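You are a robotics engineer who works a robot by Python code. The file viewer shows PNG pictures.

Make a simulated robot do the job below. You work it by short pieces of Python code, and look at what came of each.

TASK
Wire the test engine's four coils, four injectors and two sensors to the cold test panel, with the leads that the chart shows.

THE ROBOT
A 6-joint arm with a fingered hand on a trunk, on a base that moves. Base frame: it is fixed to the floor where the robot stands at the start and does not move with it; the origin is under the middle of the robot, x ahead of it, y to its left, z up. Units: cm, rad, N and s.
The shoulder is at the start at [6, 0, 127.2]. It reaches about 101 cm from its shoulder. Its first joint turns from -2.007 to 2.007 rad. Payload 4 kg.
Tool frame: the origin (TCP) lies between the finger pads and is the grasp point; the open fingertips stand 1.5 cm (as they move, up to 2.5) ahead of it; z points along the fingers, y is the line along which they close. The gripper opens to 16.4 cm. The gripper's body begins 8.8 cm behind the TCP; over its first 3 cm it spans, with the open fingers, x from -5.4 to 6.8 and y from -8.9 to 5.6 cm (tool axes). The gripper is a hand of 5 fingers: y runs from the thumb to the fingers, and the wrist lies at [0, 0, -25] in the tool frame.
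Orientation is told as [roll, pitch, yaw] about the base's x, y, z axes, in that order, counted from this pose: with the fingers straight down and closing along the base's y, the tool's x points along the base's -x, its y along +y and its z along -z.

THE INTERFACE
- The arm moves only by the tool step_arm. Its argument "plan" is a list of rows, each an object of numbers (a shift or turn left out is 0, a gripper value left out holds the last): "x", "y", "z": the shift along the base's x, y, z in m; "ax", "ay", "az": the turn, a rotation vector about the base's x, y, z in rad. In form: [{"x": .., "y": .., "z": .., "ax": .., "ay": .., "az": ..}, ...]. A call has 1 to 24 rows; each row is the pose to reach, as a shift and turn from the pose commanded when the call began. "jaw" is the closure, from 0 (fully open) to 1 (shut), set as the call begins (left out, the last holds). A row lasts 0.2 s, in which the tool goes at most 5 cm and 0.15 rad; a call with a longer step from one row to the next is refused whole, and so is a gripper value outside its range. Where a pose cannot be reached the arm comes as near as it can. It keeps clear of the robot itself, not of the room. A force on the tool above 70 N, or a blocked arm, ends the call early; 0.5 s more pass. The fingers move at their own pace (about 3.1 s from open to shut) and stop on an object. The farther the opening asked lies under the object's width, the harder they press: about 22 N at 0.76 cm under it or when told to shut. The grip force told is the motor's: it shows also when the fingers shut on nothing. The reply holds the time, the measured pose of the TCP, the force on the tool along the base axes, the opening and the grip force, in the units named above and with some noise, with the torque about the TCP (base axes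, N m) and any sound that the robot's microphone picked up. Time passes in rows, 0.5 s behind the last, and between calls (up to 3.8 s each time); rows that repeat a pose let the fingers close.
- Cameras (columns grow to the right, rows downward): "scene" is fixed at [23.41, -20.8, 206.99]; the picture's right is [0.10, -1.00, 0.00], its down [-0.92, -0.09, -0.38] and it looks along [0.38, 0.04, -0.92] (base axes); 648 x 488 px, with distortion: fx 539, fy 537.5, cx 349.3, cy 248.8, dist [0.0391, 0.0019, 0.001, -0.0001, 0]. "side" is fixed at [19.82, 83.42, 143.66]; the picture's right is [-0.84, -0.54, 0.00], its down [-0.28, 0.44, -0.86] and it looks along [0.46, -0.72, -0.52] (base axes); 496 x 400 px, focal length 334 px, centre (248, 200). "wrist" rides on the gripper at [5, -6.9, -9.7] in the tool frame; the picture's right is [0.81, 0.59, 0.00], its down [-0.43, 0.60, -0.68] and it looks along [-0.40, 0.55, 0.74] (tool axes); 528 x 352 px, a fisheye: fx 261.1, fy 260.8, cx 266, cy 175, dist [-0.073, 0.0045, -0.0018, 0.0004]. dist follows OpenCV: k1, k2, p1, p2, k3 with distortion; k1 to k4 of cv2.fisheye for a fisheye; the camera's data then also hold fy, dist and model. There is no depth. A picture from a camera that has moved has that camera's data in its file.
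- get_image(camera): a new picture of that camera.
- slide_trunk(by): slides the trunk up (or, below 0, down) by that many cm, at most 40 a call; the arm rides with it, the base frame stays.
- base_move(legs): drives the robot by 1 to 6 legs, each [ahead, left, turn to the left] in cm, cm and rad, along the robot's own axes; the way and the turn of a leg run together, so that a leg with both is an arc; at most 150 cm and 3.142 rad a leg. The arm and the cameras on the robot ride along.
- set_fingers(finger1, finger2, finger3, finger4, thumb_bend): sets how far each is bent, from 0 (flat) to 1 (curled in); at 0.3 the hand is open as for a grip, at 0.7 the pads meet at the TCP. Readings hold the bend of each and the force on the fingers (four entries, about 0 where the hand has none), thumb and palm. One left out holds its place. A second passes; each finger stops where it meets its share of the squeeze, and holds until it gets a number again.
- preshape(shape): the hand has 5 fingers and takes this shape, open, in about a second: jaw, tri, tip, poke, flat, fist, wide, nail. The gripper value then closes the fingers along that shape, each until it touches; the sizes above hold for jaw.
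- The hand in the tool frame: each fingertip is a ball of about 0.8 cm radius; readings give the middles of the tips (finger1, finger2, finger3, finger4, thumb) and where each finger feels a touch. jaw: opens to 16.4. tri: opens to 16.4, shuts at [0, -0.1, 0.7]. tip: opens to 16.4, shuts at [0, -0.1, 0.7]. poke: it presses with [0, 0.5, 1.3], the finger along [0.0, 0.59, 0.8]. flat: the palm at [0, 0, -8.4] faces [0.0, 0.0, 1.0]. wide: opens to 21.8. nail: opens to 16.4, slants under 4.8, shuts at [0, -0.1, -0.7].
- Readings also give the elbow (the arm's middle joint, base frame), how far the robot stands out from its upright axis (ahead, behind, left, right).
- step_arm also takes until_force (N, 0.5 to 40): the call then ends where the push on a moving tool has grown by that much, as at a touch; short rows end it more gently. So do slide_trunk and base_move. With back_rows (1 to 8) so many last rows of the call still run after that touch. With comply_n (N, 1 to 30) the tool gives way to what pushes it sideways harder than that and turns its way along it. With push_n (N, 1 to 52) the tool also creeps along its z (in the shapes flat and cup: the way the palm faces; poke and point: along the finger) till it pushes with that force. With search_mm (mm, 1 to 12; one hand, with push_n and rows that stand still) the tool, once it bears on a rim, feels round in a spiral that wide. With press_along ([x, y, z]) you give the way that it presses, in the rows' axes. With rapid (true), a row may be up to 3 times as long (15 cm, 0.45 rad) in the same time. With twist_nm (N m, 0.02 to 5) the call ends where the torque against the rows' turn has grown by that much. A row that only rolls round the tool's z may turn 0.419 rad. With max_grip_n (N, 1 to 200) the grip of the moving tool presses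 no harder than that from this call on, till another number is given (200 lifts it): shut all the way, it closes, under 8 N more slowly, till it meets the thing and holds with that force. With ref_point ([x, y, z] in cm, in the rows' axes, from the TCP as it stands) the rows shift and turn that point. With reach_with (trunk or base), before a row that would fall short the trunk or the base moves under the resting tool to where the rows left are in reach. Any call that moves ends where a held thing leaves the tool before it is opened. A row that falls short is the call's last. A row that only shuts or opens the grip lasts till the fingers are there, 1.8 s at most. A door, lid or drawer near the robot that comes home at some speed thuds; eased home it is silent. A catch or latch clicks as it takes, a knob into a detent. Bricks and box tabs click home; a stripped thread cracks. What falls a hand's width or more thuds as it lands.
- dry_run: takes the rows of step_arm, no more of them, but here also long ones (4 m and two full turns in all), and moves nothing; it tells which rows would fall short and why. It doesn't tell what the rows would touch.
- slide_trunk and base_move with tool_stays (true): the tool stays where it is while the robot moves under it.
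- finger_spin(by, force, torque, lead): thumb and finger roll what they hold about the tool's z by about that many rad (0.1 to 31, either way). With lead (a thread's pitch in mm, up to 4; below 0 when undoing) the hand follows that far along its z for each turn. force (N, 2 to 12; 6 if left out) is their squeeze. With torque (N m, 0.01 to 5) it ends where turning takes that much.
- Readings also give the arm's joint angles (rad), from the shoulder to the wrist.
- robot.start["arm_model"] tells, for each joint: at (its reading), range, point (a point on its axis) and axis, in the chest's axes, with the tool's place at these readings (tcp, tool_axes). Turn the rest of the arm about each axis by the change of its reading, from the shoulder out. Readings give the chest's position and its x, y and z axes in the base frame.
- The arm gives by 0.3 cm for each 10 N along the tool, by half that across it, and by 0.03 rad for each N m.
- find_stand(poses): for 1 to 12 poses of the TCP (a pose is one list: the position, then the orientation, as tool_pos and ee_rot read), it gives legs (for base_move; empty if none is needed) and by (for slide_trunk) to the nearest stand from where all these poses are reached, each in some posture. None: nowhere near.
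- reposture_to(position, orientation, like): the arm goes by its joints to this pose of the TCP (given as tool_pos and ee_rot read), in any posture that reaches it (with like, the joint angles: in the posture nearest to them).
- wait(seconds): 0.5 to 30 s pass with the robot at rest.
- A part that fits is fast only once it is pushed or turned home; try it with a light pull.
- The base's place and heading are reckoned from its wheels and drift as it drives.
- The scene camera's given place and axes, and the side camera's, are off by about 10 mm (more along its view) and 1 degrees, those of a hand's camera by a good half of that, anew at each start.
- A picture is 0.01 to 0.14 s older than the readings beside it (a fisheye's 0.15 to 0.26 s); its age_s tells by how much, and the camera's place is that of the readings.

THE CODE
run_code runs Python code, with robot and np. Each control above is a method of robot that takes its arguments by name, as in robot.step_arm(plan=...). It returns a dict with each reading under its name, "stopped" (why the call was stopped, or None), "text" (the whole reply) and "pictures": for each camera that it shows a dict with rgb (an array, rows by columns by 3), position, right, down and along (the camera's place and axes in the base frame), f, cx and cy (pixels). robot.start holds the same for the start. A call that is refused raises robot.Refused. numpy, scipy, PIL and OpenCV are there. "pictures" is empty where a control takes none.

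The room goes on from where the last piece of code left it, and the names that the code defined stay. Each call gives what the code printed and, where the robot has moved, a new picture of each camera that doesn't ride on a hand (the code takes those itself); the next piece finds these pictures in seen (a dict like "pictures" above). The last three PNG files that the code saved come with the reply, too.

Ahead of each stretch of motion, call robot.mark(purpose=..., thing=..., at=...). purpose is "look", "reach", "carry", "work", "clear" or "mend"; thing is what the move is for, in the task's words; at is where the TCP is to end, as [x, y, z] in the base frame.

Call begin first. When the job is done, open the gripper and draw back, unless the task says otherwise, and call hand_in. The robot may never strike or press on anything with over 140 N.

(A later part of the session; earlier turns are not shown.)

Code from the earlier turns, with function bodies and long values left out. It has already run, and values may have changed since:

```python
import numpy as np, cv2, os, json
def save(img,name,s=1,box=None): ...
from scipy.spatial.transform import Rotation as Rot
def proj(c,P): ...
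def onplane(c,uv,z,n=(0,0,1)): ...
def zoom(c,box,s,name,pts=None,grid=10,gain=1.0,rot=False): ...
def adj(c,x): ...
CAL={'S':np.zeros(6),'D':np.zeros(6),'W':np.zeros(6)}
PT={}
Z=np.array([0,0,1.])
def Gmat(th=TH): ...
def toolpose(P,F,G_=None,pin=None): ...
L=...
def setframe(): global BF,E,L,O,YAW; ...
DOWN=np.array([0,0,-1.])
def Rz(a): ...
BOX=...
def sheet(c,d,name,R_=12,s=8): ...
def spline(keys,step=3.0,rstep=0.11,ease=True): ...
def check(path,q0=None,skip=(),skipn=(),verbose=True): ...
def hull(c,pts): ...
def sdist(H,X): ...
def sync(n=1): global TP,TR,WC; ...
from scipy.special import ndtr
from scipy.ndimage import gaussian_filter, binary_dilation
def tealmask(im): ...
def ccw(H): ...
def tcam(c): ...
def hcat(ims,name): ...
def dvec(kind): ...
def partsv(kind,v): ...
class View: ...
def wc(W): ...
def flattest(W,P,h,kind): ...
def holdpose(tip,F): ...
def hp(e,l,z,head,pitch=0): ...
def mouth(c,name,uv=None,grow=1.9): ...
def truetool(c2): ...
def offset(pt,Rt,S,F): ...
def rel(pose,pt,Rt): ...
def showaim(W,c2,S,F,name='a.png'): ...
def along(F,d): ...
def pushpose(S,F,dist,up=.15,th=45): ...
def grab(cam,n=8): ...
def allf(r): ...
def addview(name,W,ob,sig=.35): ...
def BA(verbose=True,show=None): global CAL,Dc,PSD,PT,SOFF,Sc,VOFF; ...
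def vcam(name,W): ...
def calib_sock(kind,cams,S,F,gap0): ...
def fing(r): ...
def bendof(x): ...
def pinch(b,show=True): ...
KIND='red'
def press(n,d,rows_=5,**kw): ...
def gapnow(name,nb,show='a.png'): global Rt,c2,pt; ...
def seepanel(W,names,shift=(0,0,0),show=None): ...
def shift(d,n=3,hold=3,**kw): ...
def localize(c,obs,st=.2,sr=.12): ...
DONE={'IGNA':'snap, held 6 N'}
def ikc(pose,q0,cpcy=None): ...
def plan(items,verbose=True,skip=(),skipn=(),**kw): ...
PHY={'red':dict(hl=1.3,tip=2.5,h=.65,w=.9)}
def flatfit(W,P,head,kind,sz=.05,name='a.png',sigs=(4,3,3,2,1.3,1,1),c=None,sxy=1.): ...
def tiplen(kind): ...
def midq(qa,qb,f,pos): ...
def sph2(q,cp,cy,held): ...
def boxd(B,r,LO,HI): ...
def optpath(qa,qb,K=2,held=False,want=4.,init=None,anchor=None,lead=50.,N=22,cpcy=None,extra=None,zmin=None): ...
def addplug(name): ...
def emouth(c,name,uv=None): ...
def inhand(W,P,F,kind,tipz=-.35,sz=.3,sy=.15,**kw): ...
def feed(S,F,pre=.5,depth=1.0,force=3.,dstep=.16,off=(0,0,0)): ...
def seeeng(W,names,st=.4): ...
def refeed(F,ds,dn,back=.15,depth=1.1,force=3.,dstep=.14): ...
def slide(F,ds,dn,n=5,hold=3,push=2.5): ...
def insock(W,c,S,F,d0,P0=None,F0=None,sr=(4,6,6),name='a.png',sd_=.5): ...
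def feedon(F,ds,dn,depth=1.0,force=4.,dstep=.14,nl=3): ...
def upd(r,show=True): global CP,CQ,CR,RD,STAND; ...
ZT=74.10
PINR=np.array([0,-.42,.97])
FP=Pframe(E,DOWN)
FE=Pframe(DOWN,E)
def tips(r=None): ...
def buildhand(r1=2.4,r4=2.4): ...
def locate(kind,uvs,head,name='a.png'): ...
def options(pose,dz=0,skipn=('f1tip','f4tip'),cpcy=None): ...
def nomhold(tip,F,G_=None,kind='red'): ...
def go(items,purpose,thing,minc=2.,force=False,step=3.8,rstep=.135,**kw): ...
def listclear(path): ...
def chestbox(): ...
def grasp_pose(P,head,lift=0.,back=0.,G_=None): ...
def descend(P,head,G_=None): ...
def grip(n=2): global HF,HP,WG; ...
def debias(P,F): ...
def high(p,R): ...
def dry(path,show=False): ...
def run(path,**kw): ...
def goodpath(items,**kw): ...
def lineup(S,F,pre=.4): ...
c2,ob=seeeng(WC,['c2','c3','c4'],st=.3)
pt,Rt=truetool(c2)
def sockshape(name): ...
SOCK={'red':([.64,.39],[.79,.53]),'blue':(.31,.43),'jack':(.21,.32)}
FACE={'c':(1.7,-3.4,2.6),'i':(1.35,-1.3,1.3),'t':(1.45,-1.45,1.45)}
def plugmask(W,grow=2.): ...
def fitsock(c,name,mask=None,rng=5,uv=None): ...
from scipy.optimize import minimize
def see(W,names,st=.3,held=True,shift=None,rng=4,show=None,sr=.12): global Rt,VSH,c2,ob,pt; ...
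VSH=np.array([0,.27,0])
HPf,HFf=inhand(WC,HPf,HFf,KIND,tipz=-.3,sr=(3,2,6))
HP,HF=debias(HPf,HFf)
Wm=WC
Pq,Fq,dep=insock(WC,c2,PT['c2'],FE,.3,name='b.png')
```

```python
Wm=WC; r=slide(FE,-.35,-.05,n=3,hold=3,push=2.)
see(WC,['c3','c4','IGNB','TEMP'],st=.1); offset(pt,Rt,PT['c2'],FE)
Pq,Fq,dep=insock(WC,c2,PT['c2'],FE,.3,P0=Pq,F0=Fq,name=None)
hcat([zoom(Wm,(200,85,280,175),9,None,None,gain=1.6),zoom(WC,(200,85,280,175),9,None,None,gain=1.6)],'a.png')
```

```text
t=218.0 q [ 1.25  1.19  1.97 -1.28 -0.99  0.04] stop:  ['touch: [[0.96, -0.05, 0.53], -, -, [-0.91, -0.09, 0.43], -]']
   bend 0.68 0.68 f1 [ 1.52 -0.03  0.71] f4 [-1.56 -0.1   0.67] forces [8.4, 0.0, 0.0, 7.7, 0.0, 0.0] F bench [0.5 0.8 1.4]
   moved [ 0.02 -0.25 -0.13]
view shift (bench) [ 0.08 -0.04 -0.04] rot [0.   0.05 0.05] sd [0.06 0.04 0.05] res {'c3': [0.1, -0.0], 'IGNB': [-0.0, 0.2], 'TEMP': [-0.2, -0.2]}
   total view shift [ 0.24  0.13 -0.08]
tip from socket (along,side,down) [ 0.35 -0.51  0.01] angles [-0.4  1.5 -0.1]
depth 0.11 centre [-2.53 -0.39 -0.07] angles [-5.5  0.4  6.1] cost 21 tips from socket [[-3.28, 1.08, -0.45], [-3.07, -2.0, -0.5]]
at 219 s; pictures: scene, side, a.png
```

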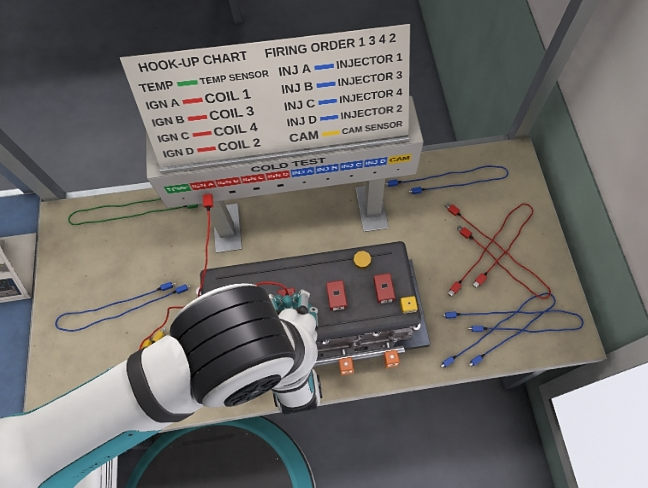

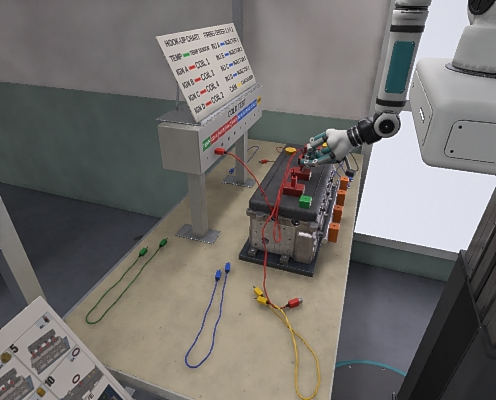

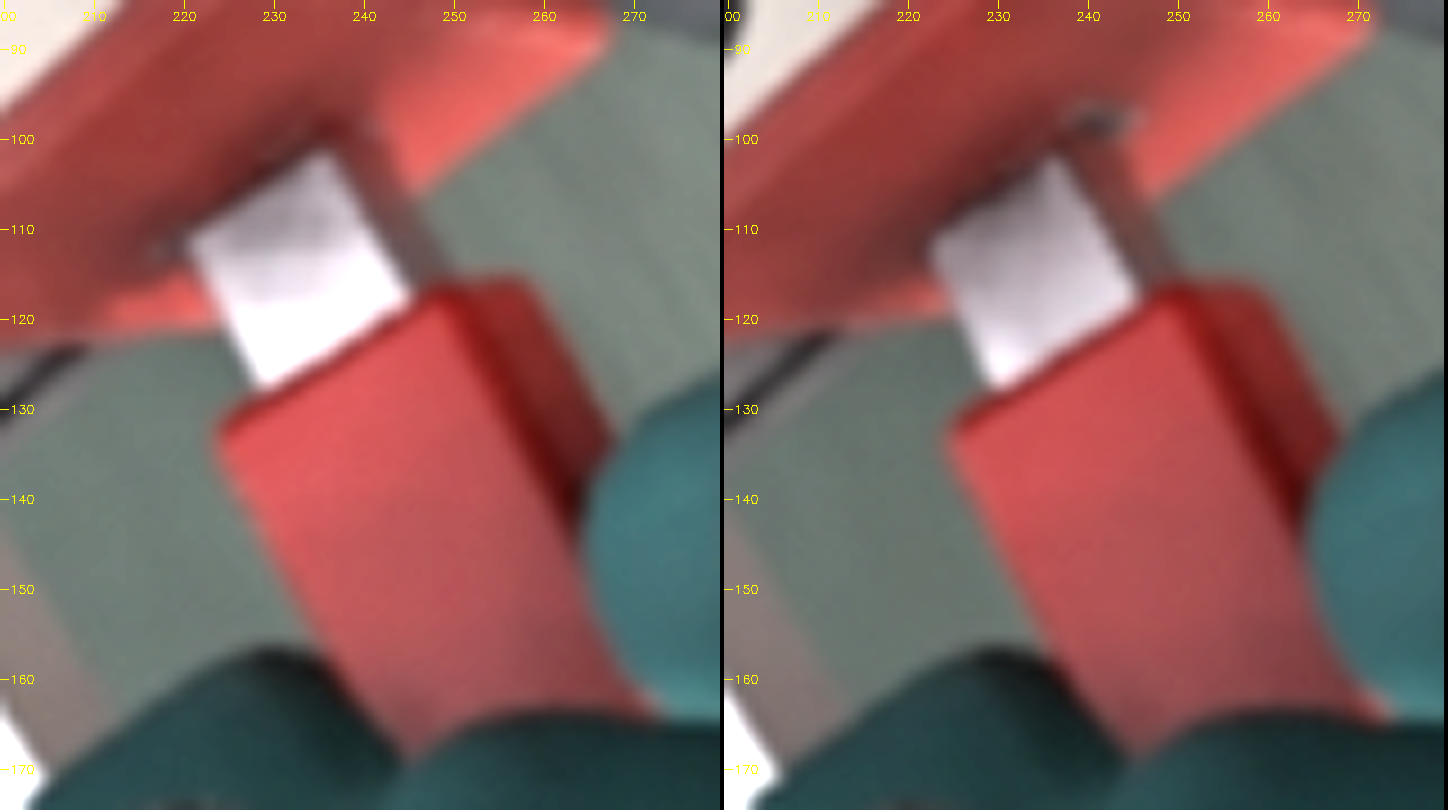

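```python
sync(10); D_=grab('side',24); Dc_=adj(D_,CAL['D'])
Q=np.vstack(sockshape('c2'))
HPf2,HFf2=inhand(WC,HPf,HFf@Rz(np.radians(5)),KIND,tipz=-.35,sr=(3,2,6)); tp=pt+Rt@(HPf2+HFf2[:,0]*2.65); print('tip',(tp-PT['c2'])@FE)
hcat([zoom(WC,(208,88,256,132),20,None,proj(c2,Q),gain=2.),zoom(D_,(288,152,316,180),32,None,proj(Dc_,[PT['c2'],PT['c2']+Z*1.]),grid=5,gain=1.5)],'a.png')
```

```text
in hand: shift [0.12 0.06 0.25] roll,pitch,yaw [-4.5 -1.9  1. ] sd [0.02, 0.04, 0.08, 1.08, 1.22, 0.69] cost 24 co [-0.18, -0.05] tips [[-0.61, 1.49, -0.11], [-0.64, -1.58, -0.42]]
tip [ 0.07 -0.14 -0.04]
at 220 s; pictures: a.png
```

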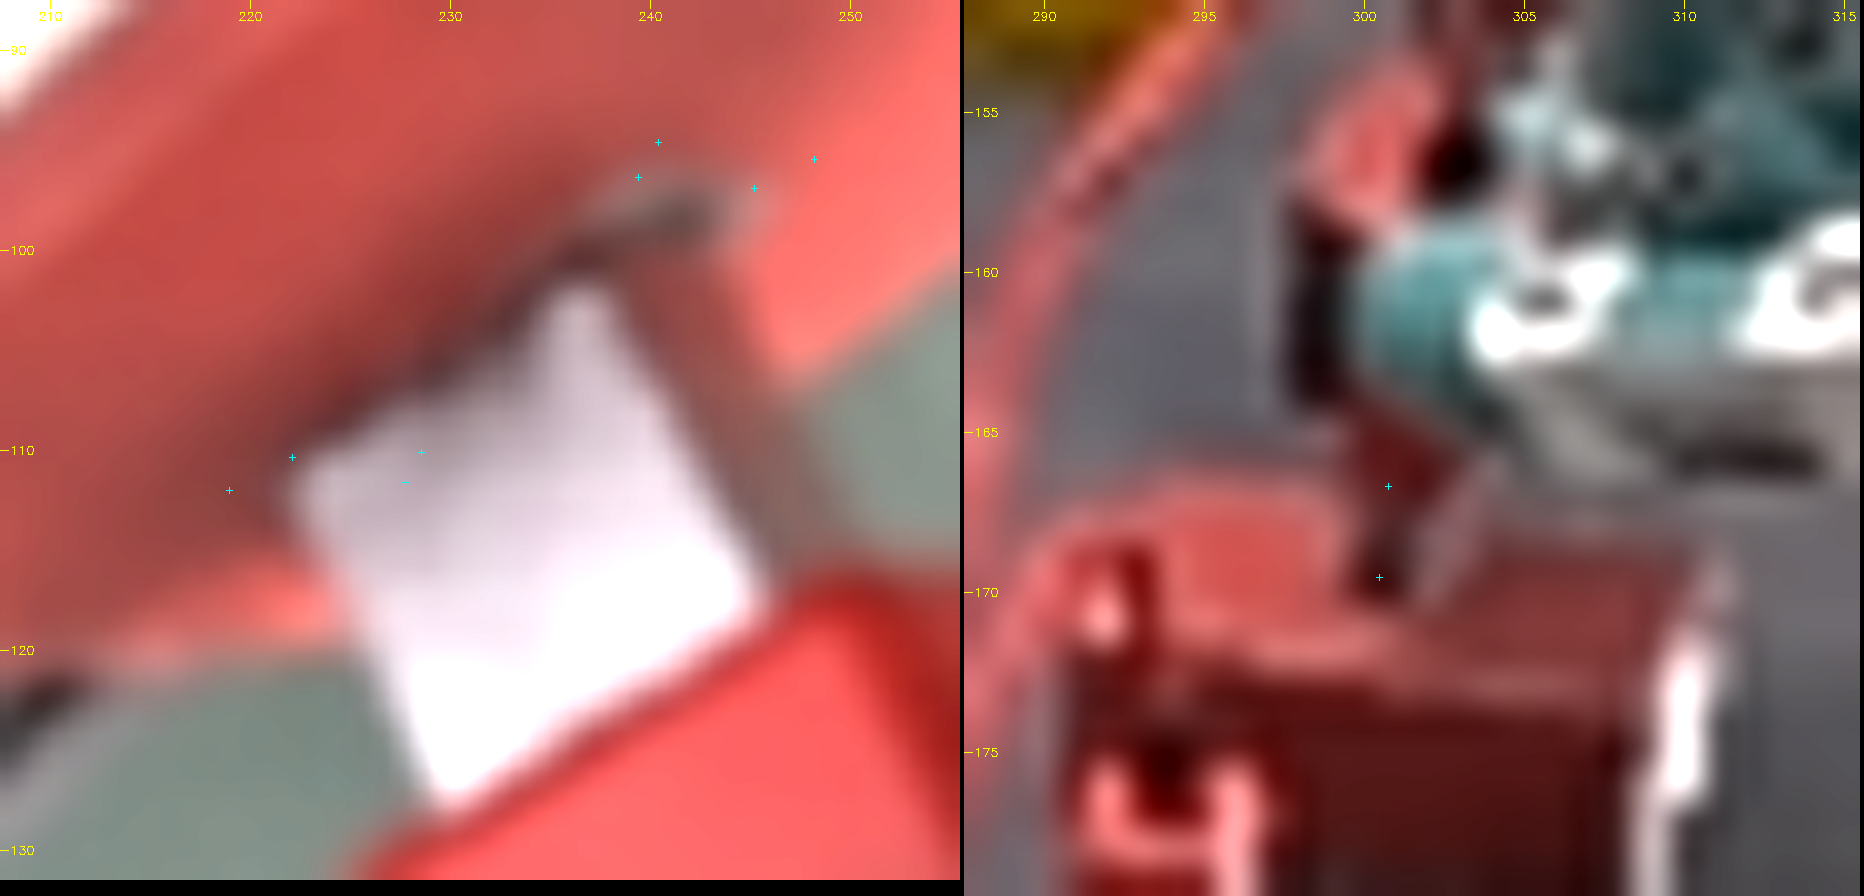

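```python
Wm=WC; r=slide(FE,.28,.32,n=4,hold=3,push=1.5)
hcat([zoom(Wm,(200,85,280,175),9,None,None,gain=1.6),zoom(WC,(200,85,280,175),9,None,None,gain=1.6)],'a.png')
```

```text
t=222.3 q [ 1.24  1.19  1.97 -1.27 -0.99  0.04] stop:  ['touch: [[1.03, -0.02, 0.37], -, -, [-0.92, -0.09, 0.39], -]']
   bend 0.68 0.68 f1 [ 1.54 -0.09  0.71] f4 [-1.56 -0.1   0.67] forces [8.1, 0.0, 0.1, 8.4, 0.0, 0.0] F bench [ 0.  -0.3  0.9]
   moved [0.14 0.31 0.34]
at 222 s; pictures: scene, side, a.png
```

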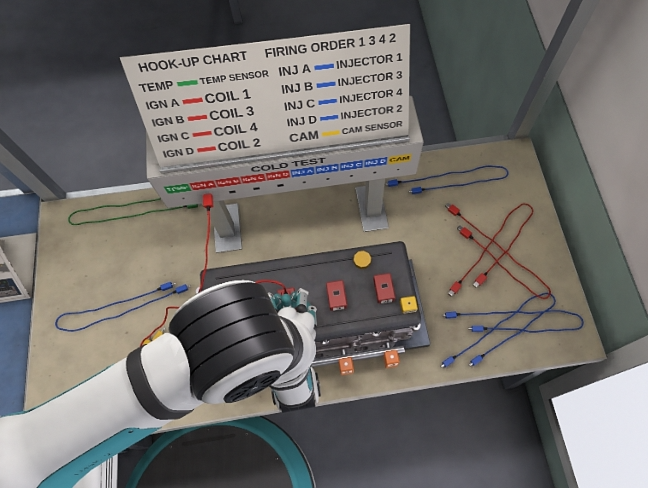

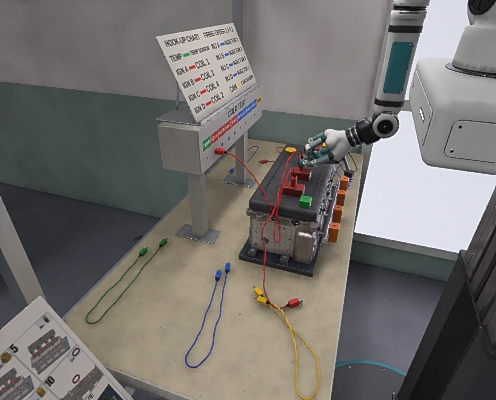

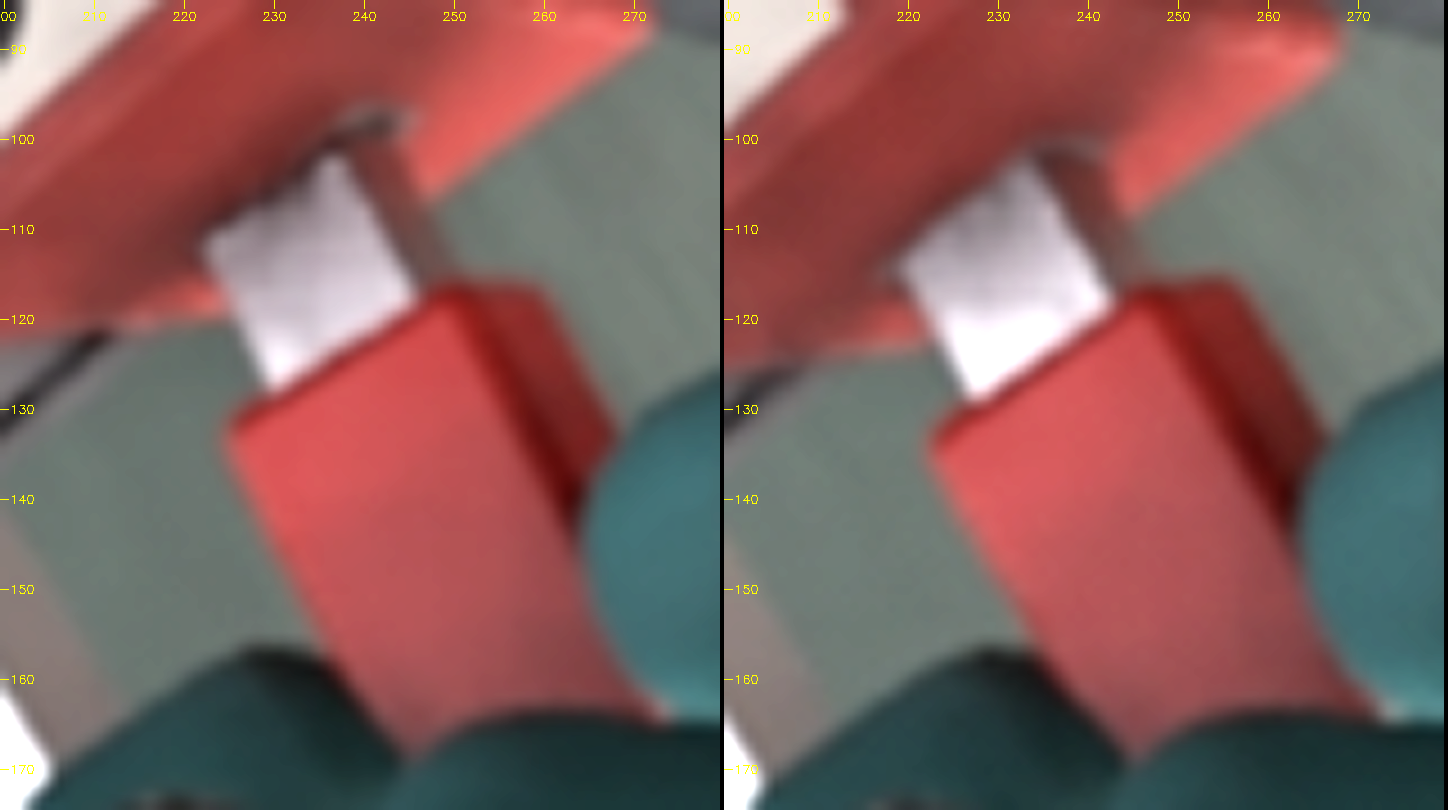

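```python
Wm=WC; r=feedon(FE,.12,0,1.0,4.,dstep=.15,nl=2)
hcat([zoom(Wm,(200,85,280,175),9,None,None,gain=1.6),zoom(WC,(200,85,280,175),9,None,None,gain=1.6)],'a.png')
```

```text
t=223.8 q [ 1.24  1.2   1.97 -1.27 -0.99  0.03] stop: stopped in row 5: the force on the tool changed by as much as was asked; th ['touch: [[1.0, -0.07, 0.38], -, -, [-0.91, -0.09, 0.43], -]']
   bend 0.68 0.68 f1 [ 1.54 -0.17  0.76] f4 [-1.56 -0.1   0.67] forces [8.0, 0.1, 0.0, 8.3, 0.0, 0.0] F bench [0.2 0.5 0.8]
   moved [ 0.27 -0.01 -0.09]
at 224 s; pictures: scene, side, a.png
```

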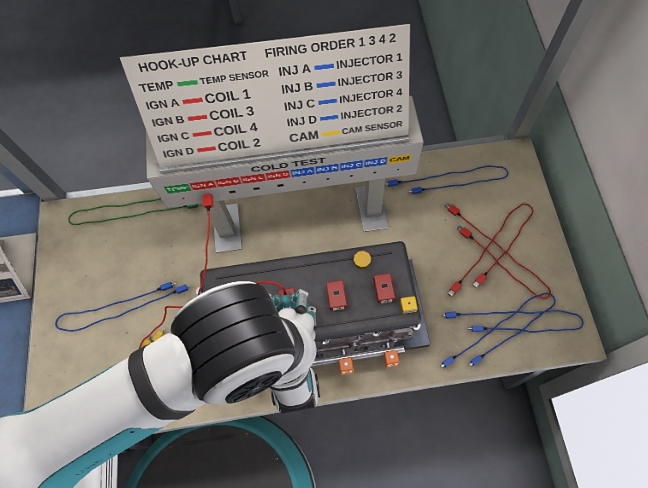

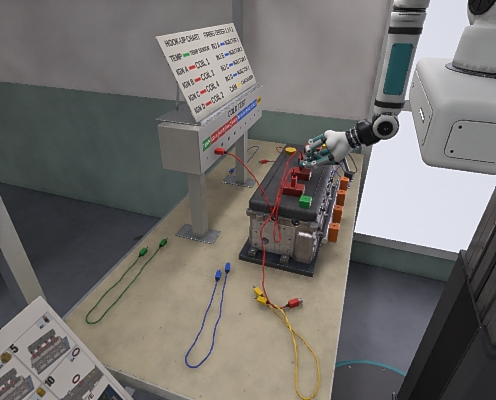

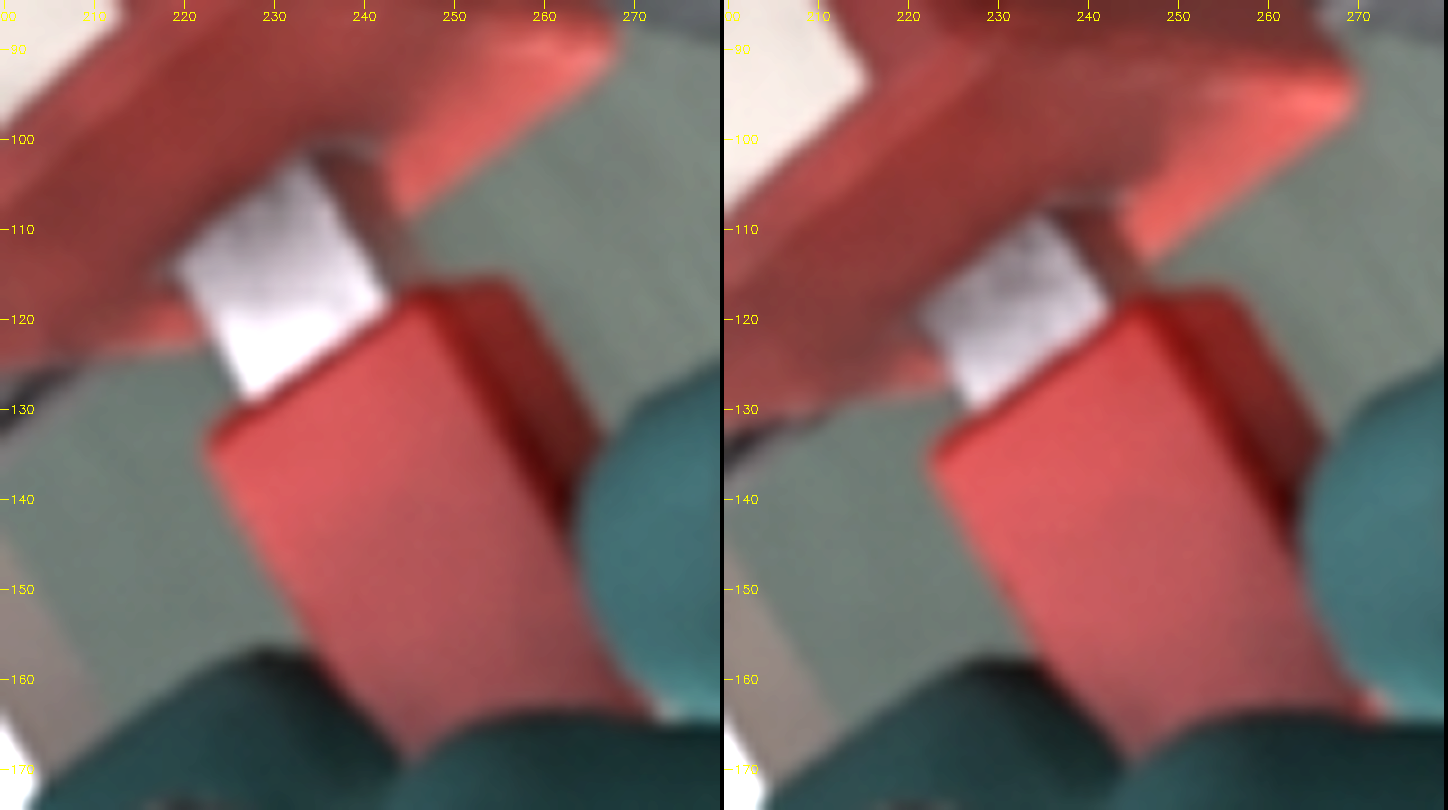

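```python
Wm=WC; Wk2=WC; r=shift(DOWN*1.45,5,2)
hcat([zoom(Wm,(200,85,290,185),8,None,None,gain=1.6),zoom(WC,(200,85,290,185),8,None,None,gain=1.6)],'a.png')
```

```text
t=225.2 q [ 1.24  1.23  1.94 -1.26 -0.99  0.02] stop:  ['touch: [[0.99, 0.04, 0.51], -, -, [-0.93, -0.12, 0.63], -]']
   bend 0.7 0.7 f1 [1.34 0.02 0.55] f4 [-1.32 -0.08  0.61] forces [6.9, 0.0, 0.1, 6.6, 0.0, 0.1] F bench [0.8 0.1 4.7]
   bench [-24.13   4.36  98.71]
at 225 s; pictures: scene, side, a.png
```

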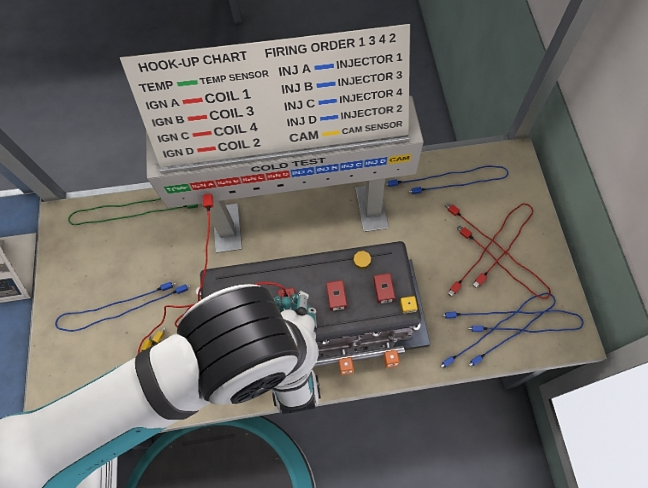

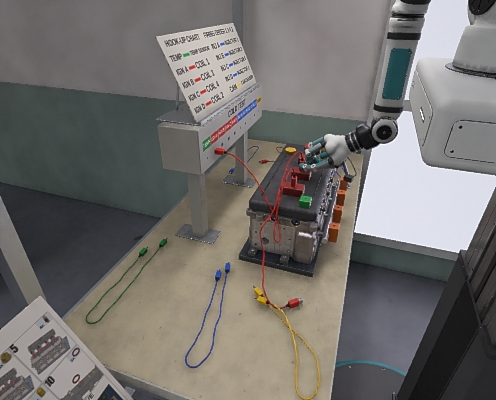

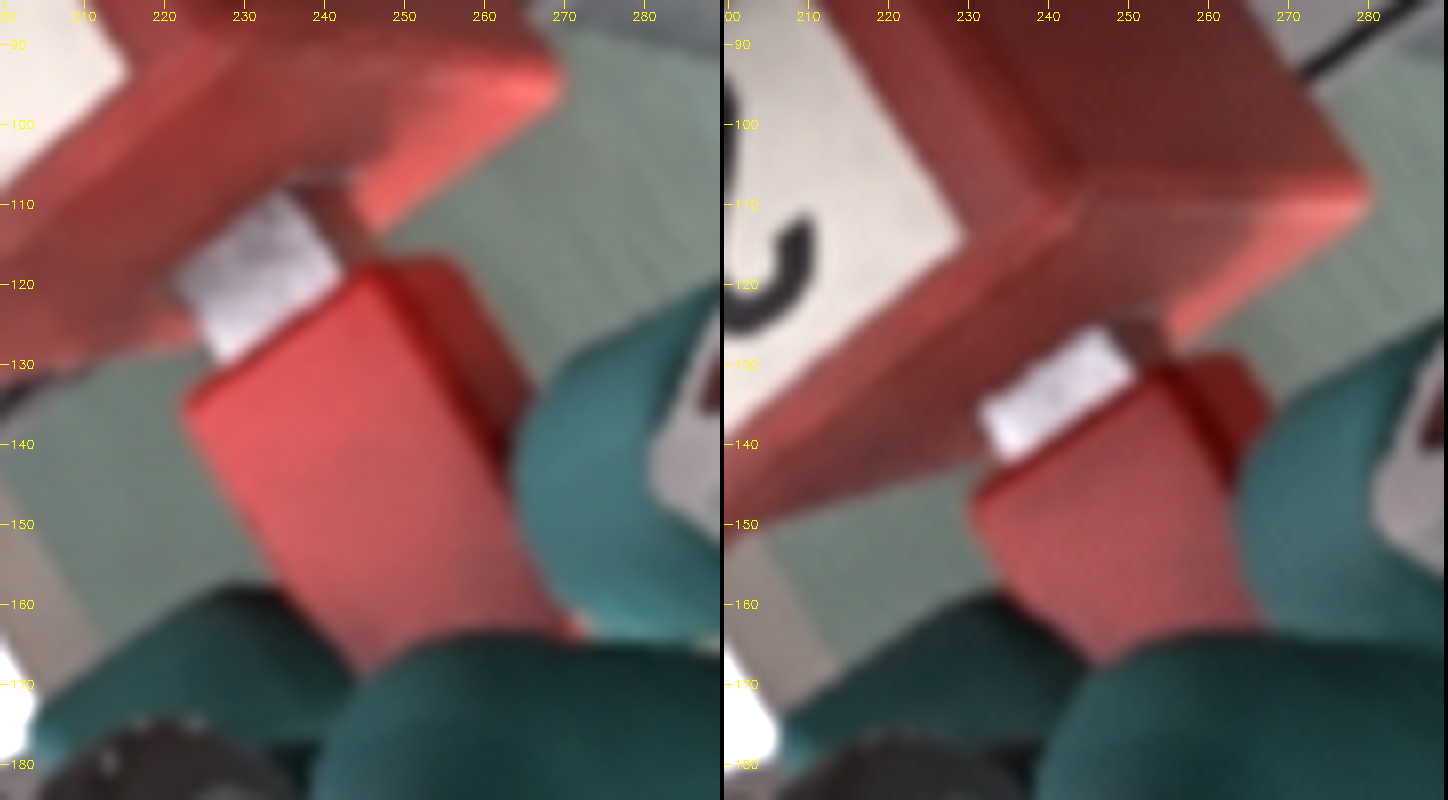

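```python
def rearpose(S,F,th,d,roll=0.,n=-.08):
    Fr=F@Rot.from_euler('x',roll,degrees=True).as_matrix(); return toolpose(S-F[:,0]*d+F[:,2]*n,Fr,Gmat(np.radians(th)),PINR)
def torear(name,F,names,th=60,d=4.1,roll=0.,openb=.635,d0=.9):
    global Pq,Fq,dep
    S=PT[name]; robot.mark(purpose='work',thing='plug in %s: move the tips behind it to press home'%NAMES[name],at=rearpose(S,F,th,d,roll)[0].round(1).tolist())
    r=pinch(openb); sync(); see(WC,[],held=False)
    g_=rel(rearpose(S,F,th,d,roll),pt,Rt); path=spline([(TP,TR),(TP+(g_[0]-TP)*.6,Rot.from_rotvec(Rot.from_matrix(g_[1]@TR.T).as_rotvec()*.3).as_matrix()@TR),g_],1.2,.125)+[g_]
    mm,w,_,_=check(path)
    if mm<0 or not dry(path): print('NOT RUN'); return
    r=run(path); fing(r); sync(4); see(WC,names,st=.12,held=False); Pq,Fq,dep=insock(WC,c2,S,F,d0)
    o=(pt+Rt@PINR-Pq-Fq[:,0]*(-PHY[KIND]['hl']))@F; print('   closed tips from the plug\'s back',o.round(2)); return o
def home(name,F,n=15,b=.69,rows_=9):
    robot.mark(purpose='work',thing='plug in %s: press home'%NAMES[name],at=(TP+F[:,0]).round(1).tolist())
    r=pinch(b); r=press(n,F[:,0],rows_); print('   end force',(np.array(RD['wrist_force'])@F).round(1))
    if 'snap' in r['text'] or 'click' in r['text']: DONE[name]='snap'; addplug(name)
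    return name in DONE
NAMES={'TEMP':'TEMP','CAM':'CAM','temp':'the temp sensor','cam':'the cam sensor',**{'IGN'+k:'IGN '+k for k in 'ABCD'},**{'INJ'+k:'INJ '+k for k in 'ABCD'},**{'c%d'%i:'coil %d'%i for i in(1,2,3,4)},**{'i%d'%i:'injector %d'%i for i in(1,2,3,4)}}
VSH=np.array([.04,.22,-.03]); buildhand(2.2,2.2)
o=torear('c2',FE,['c3','c4','IGNB','TEMP']); save(WC['rgb'],'b.png',2)
```

```text
t=226.5 q [ 1.24  1.24  1.94 -1.26 -0.99  0.02] stop:  
   bend 0.63 0.63 f1 [ 2.22 -0.72  0.91] f4 [-2.25 -0.58  0.87] forces [0.0, 0.1, 0.0, 0.1, 0.0, 0.1] F bench [-0.2  0.1  1.4]
   total view shift [ 0.04  0.22 -0.03]
rows 7 margin 0.45 dq 0.13 q end [ 1.02  0.94  2.07 -1.24 -0.47  0.25] min clear [(0.6, 'c2', 'f4tip', 0), (1.5, 'c2', 'f4tip', 1)] end (3.2, 'c2', 'f1tip', 6)
t=228.2 q [ 1.02  0.94  2.07 -1.24 -0.46  0.25] stop:  
   err [ 0.04 -0.02 -0.08] [-0.09 -0.01 -0.12] bench [-23.34   4.43 101.62]
   bend 0.63 0.63 f1 [ 2.22 -0.72  0.91] f4 [-2.06 -0.6   1.04] forces [0.0, 0.0, 0.0, 0.0, 0.0, 0.0] F bench [-0.3 -0.3  0.1]
view shift (bench) [ 0.11  0.01 -0.1 ] rot [0.01 0.1  0.08] sd [0.06 0.05 0.04] res {'c3': [0.3, -0.3], 'c4': [-0.2, 0.4], 'IGNB': [-0.1, 0.0], 'TEMP': [-0.1, -0.1]}
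   total view shift [ 0.15  0.23 -0.13]
depth 0.87 centre [-1.78 -0.11  0.04] angles [-2.7  1.6  2.5] cost 21 tips from socket [[-3.81, 2.17, -0.23], [-3.77, -2.11, -0.08]]
   closed tips from the plug's back [-0.83  0.11 -0.03]
at 228 s; pictures: scene, side, a.png, b.png
```

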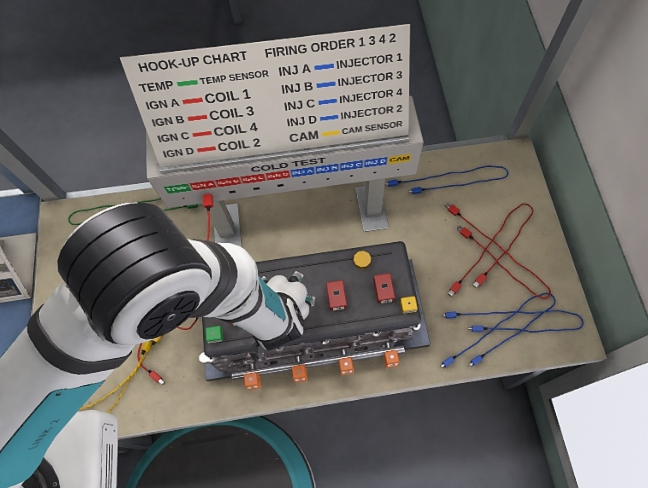

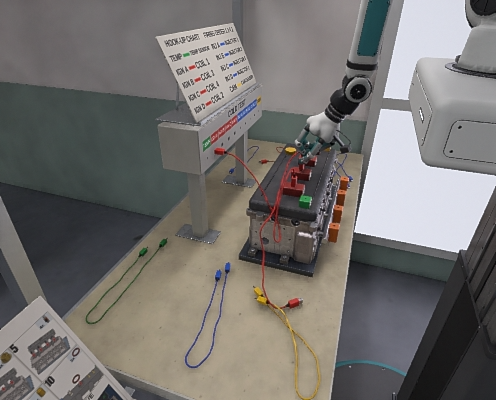

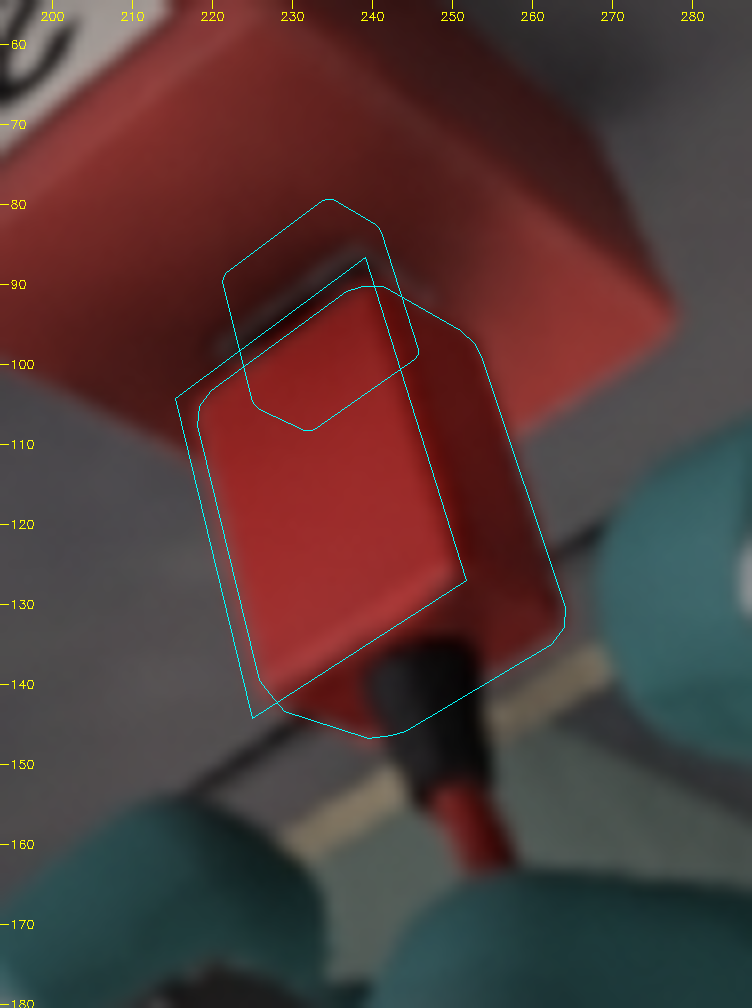

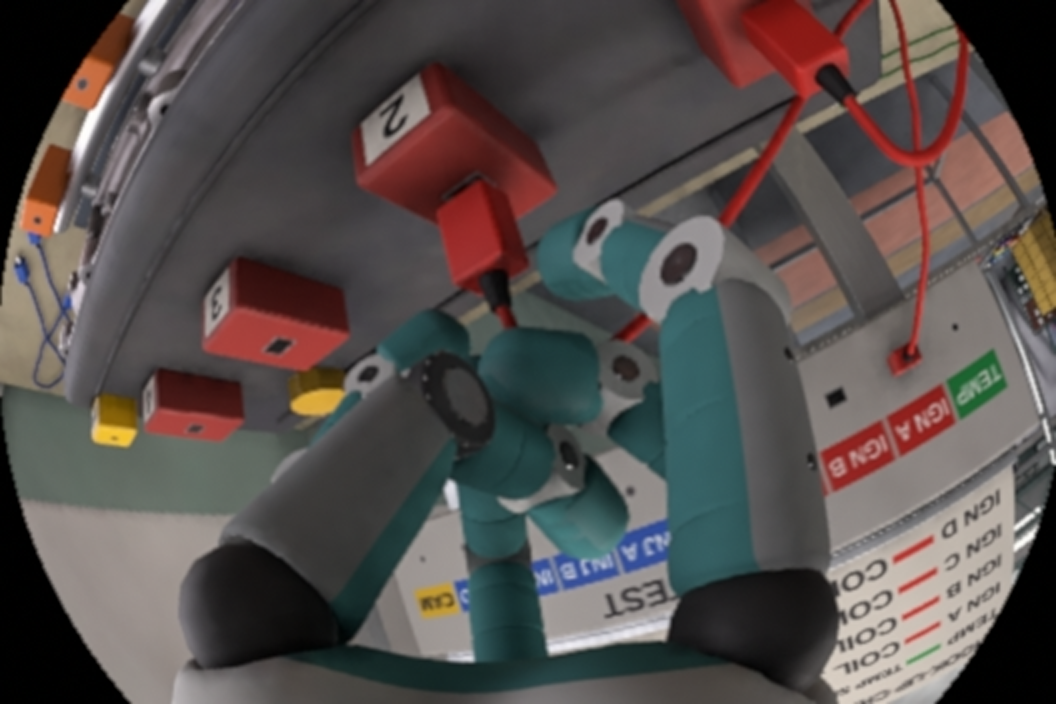

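```python
W32=WC; ob32=dict(ob)
def pullcheck(name,F,d=.95,openb=.62):
    robot.mark(purpose='work',thing='plug in %s: check with a light pull'%NAMES[name],at=(TP-F[:,0]*.6).round(1).tolist())
    r=shift(-F[:,0]*d,3,2); Wp=WC; print('   pull %.1f N'%(np.array(r.get('mean force',r['wrist_force']))@F[:,0]))
    robot.mark(purpose='clear',thing='plug in %s'%NAMES[name],at=TP.round(1).tolist()); r=pinch(openb); sync(3); return Wp
if home('c2',FE,b=.70):
    Wp=pullcheck('c2',FE); see(WC,['c3','c4','IGNB','TEMP'],st=.12,held=False); Pq,Fq,dep=insock(WC,c2,PT['c2'],FE,1.25)
D_=grab('side',12); zoom(D_,(225,130,345,400),5,'b.png')
```

```text
t=229.5 q [ 1.02  0.94  2.07 -1.24 -0.47  0.25] stop:  ['touch: [[0.25, -0.38, 0.86], -, -, [-0.28, -0.51, 0.99], -]']
   bend 0.69 0.68 f1 [ 0.92 -0.22  1.14] f4 [-1.01 -0.24  1.09] forces [1.7, 0.1, 0.1, 1.2, 0.0, 0.0] F bench [-0.   0.3  0.2]
t=231.8 q [ 1.02  0.96  2.05 -1.22 -0.47  0.23] stop:  ['touch: [[0.53, -0.32, 1.25], -, -, [-0.3, -0.2, 0.83], -]', 'heard: snap']
   bend 0.69 0.7 f1 [ 1.04 -0.04  1.06] f4 [-0.78 -0.11  1.01] forces [11.0, 0.1, 0.0, 6.1, 0.1, 0.1] F bench [ 0.1 -0.   8.1]
   end force [-10.4   1.3  -0.4]
t=233.2 q [ 1.02  0.95  2.06 -1.23 -0.47  0.25] stop:  
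   bend 0.69 0.7 f1 [ 1.03 -0.03  1.  ] f4 [-0.88 -0.02  1.  ] forces [0.0, 0.0, 0.0, 0.1, 0.1, 0.0] F bench [ 1.1  1.  -0.1]
   bench [-23.22   4.28 101.17]
   pull 0.1 N
t=234.3 q [ 1.02  0.94  2.06 -1.23 -0.47  0.25] stop:  
   bend 0.63 0.63 f1 [ 2.09 -0.73  1.06] f4 [-2.12 -0.71  1.08] forces [0.1, 0.0, 0.0, 0.0, 0.1, 0.0] F bench [-0.   0.2 -0.4]
view shift (bench) [0.02 0.01 0.  ] rot [0.05 0.09 0.09] sd [0.06 0.05 0.04] res {'c3': [0.2, -0.3], 'c4': [-0.3, 0.5], 'IGNB': [-0.0, 0.1], 'TEMP': [-0.1, -0.1]}
   total view shift [ 0.17  0.23 -0.13]
depth 1.25 centre [-1.4  -0.06  0.1 ] angles [-3.4  2.9  1.3] cost 21 tips from socket [[-3.44, 1.99, -0.08], [-3.44, -2.23, -0.06]]
at 234 s; pictures: scene, side, a.png, b.png
```

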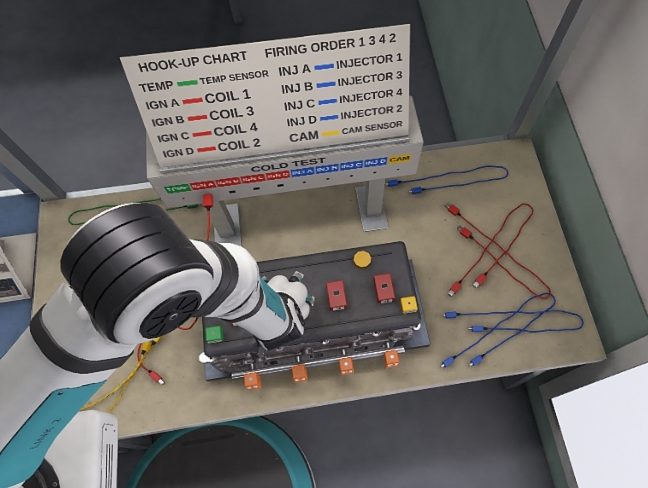

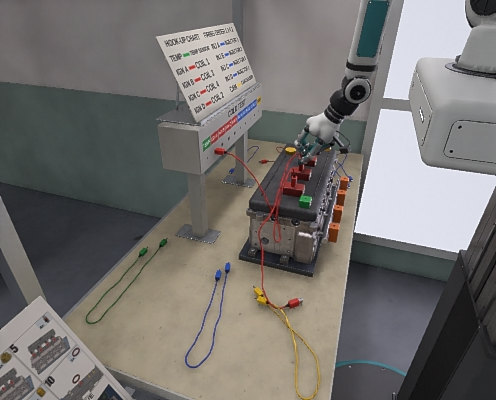

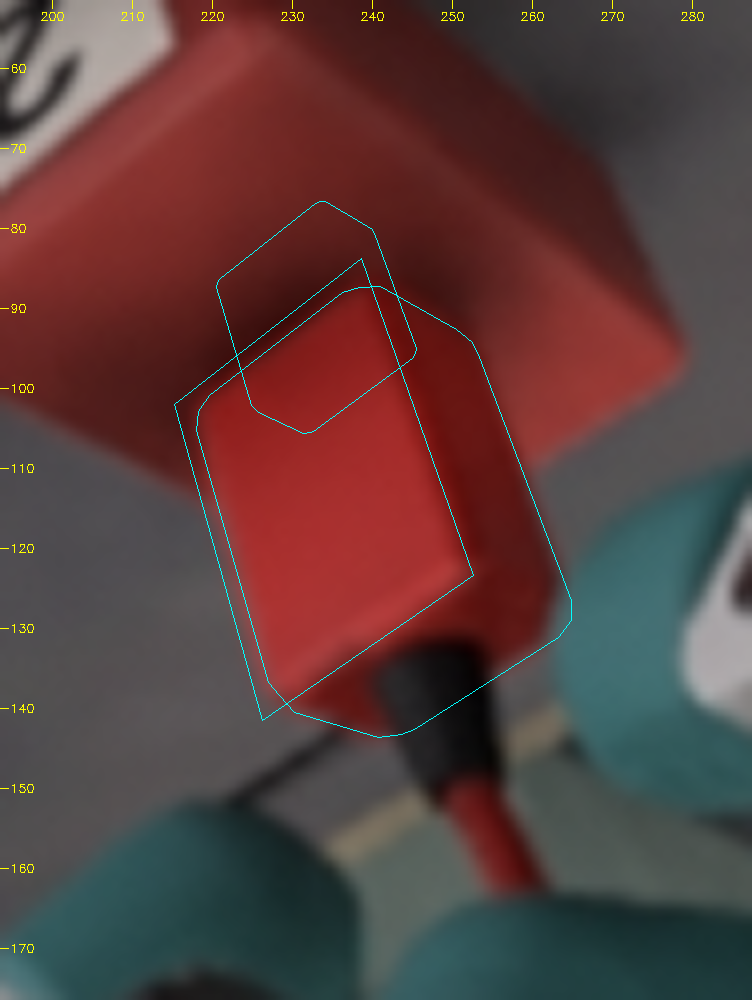

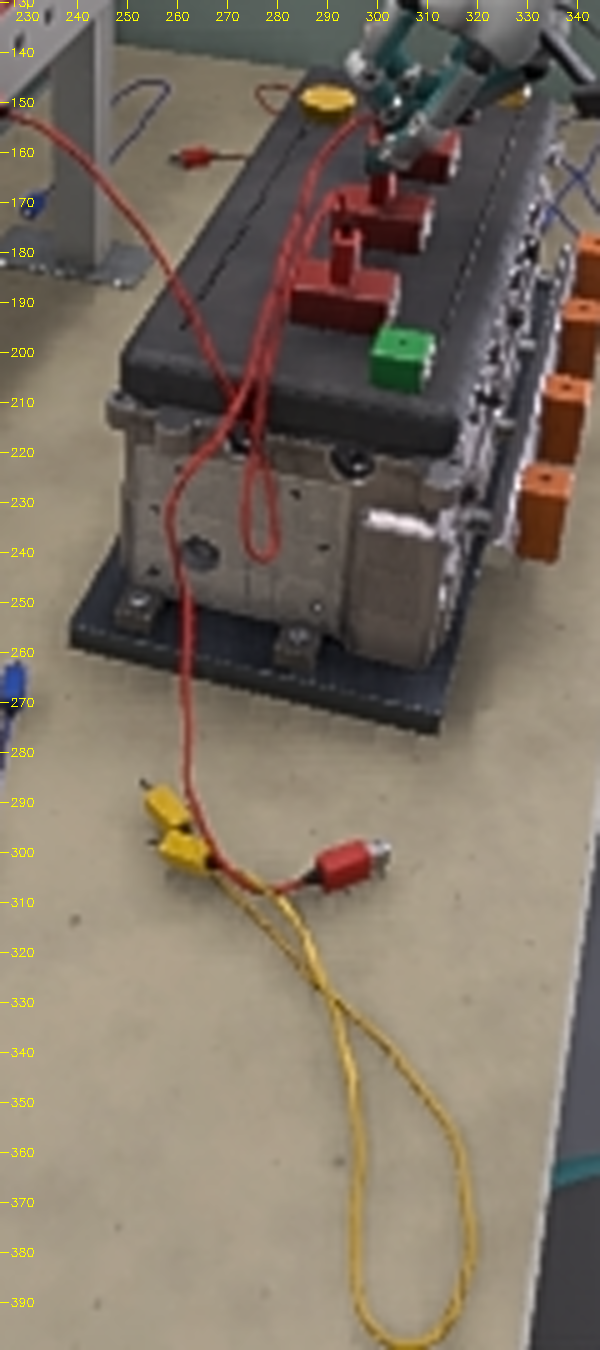

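```python
S_=grab('scene',8); D_=grab('side',12); Sc_=adj(S_,CAL['S']); Dc_=adj(D_,CAL['D'])
a_=onplane(Dc_,(302,300),ZT+.9); b_=onplane(Dc_,(285,305.5),ZT+.9); h=np.degrees(np.arctan2(*(a_-b_)[1::-1]))-YAW; print(h)
PP,PH=locate('red',dict(S=(156,377),D=(293,302.5)),h)
hcat([zoom(D_,(245,275,315,330),12,None),zoom(S_,(110,325,180,400),9,None)],'b.png')
buildhand(2.4,2.4); options(grasp_pose(PP,PH)); 
for k,F in (('IGND',FP),):
    print(k); options(nomhold(PT[k]-F[:,0]*2.2,F)); options(rearpose(PT[k],F,60,4))
```

```text
-139.05287892323543
plug bench [-30.26  38.78  74.95] head (bench) -137.5 res 0.28
   [-0.28  1.72  1.38 -0.44  0.65 -0.03] m 0.77 [(1.3, 'table', 'f2dip'), (9.1, 'ebase', 'f4dip')]
   [-0.28  1.72  1.38  2.71 -0.65  3.11] m -0.11 [(1.3, 'table', 'f2dip'), (9.1, 'ebase', 'f4dip')]
IGND
   [0.78 0.97 1.76 1.69 0.42 0.76] m 0.80 [(5.3, 'panel', 'f4dip'), (5.9, 'ch1', 'cam')]
   [ 0.78  0.97  1.76 -1.45 -0.42 -2.39] m 0.62 [(5.3, 'panel', 'f1dip'), (5.9, 'ch1', 'cam')]
   [0.87 1.15 1.76 2.14 0.91 0.23] m 0.51 [(4.5, 'panel', 'f1dip'), (6.7, 'Pc2', 'lobe')]
   [ 0.87  1.15  1.76 -1.   -0.91 -2.91] m 0.09 [(4.5, 'panel', 'f1dip'), (6.7, 'Pc2', 'lobe')]
at 234 s; pictures: a.png, b.png
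```

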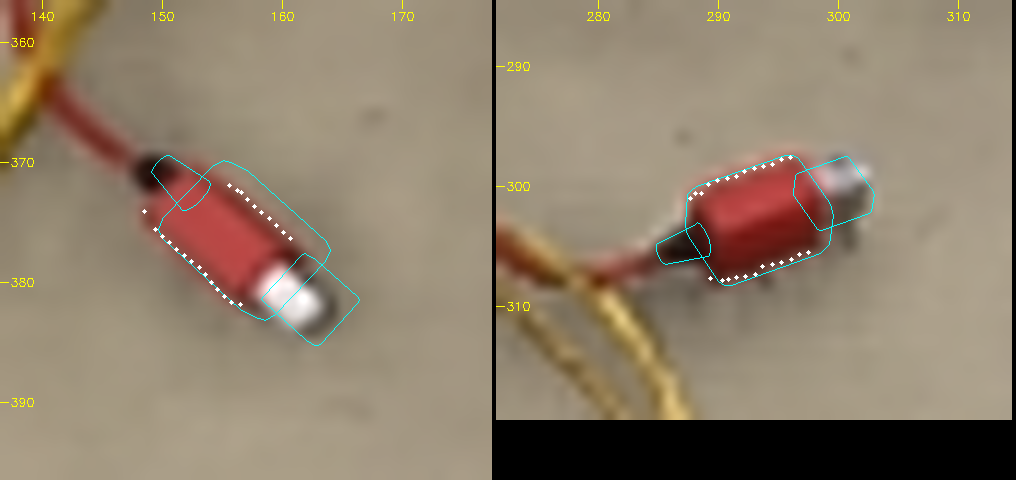

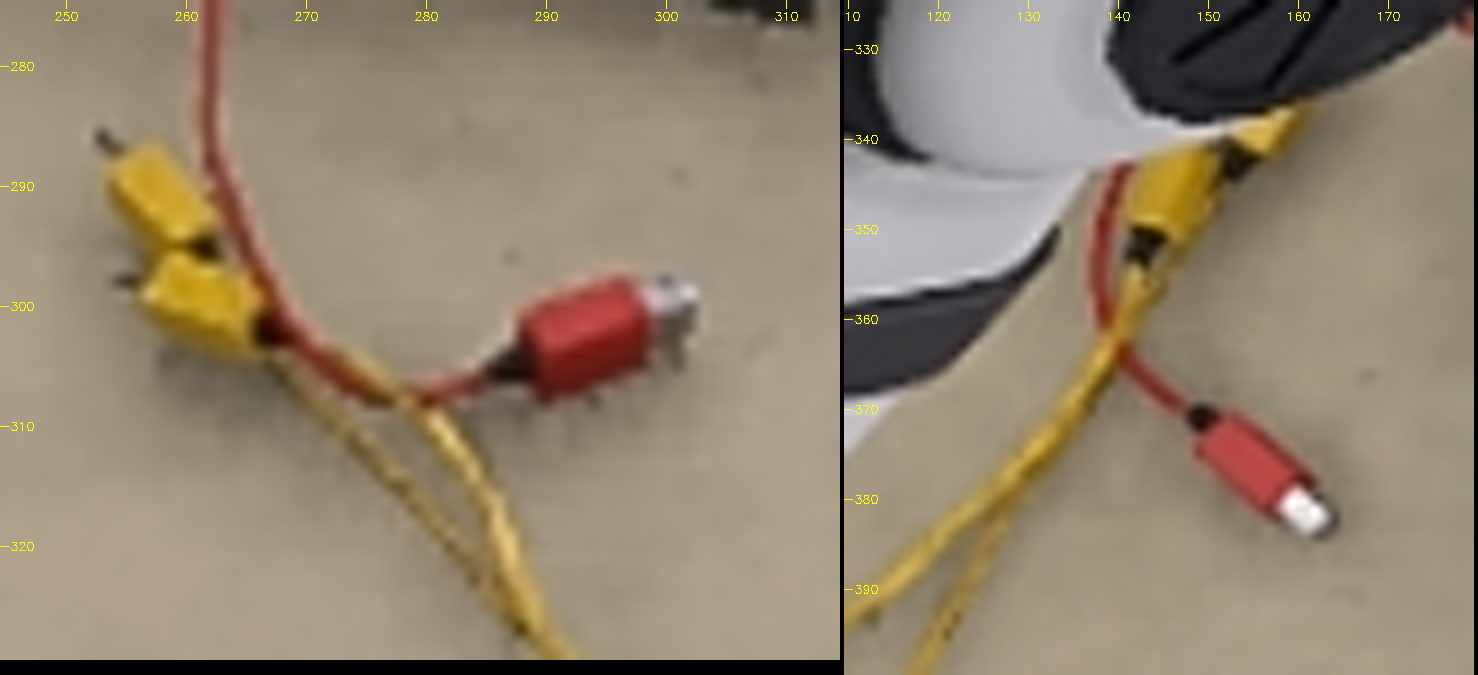

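```python
BOX['loop2']=([-22,5,93],[-17,27,103])
gp=grasp_pose(PP,PH,5,2); qg=ikc(gp,[-.3,1.6,1.5,-.45,.65,0])
q1=ikc((TP+Z*3.5-E*3,TR),CQ)
vs=optpath(q1,qg,3,False,want=4.5)
path=goodpath([q1]+vs+[qg]); mm,w,_,dq=check(path[2:],q0=q1,verbose=False); print(mm,w)
if mm>0 and w[0]>2.5 and dry(path):
    robot.mark(purpose='reach',thing='second red lead: plug for IGN D',at=gp[0].round(1).tolist())
    r=run(path); fing(r); sync(4); save(WC['rgb'],'b.png',2); zoom(WC,(180,40,380,240),5,'a.png')
```

```text
opt cost 14.9, 8 s
rows 32 margin 0.19 dq 0.13 q end [-0.3   1.58  1.5  -0.4   0.67 -0.04] min clear [(0.5, 'Pc2', 'f1tip', 0), (2.3, 'Pc2', 'f1tip', 1)] end (5.2, 'table', 'f4tip', 31)
   way [[-25, 4, 103], [-25, 5, 107], [-25, 7, 108], [-24, 9, 109], [-22, 11, 109], [-20, 16, 110], [-16, 26, 109], [-15, 35, 103], [-23, 37, 96], [-28, 39, 87], [-28, 41, 81]] min|j6| 0.046
0.19368112886148858 (3.0, 'Pc2', 'f1tip', 0)
t=238.7 q [ 0.24  0.77  2.05 -0.97  0.7  -0.77] stop:  
t=242.4 q [-0.3   1.56  1.52 -0.41  0.66 -0.04] stop:  
   err [-0.07 -0.02  0.24] [0.17 0.14 0.14] bench [-27.68  41.2   80.72]
   bend 0.62 0.62 f1 [ 2.22 -0.68  1.03] f4 [-2.27 -0.84  0.99] forces [0.0, 0.1, 0.0, 0.0, 0.0, 0.0] F bench [0.7 0.1 0.2]
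at 242 s; pictures: scene, side, b.png, a.png
```

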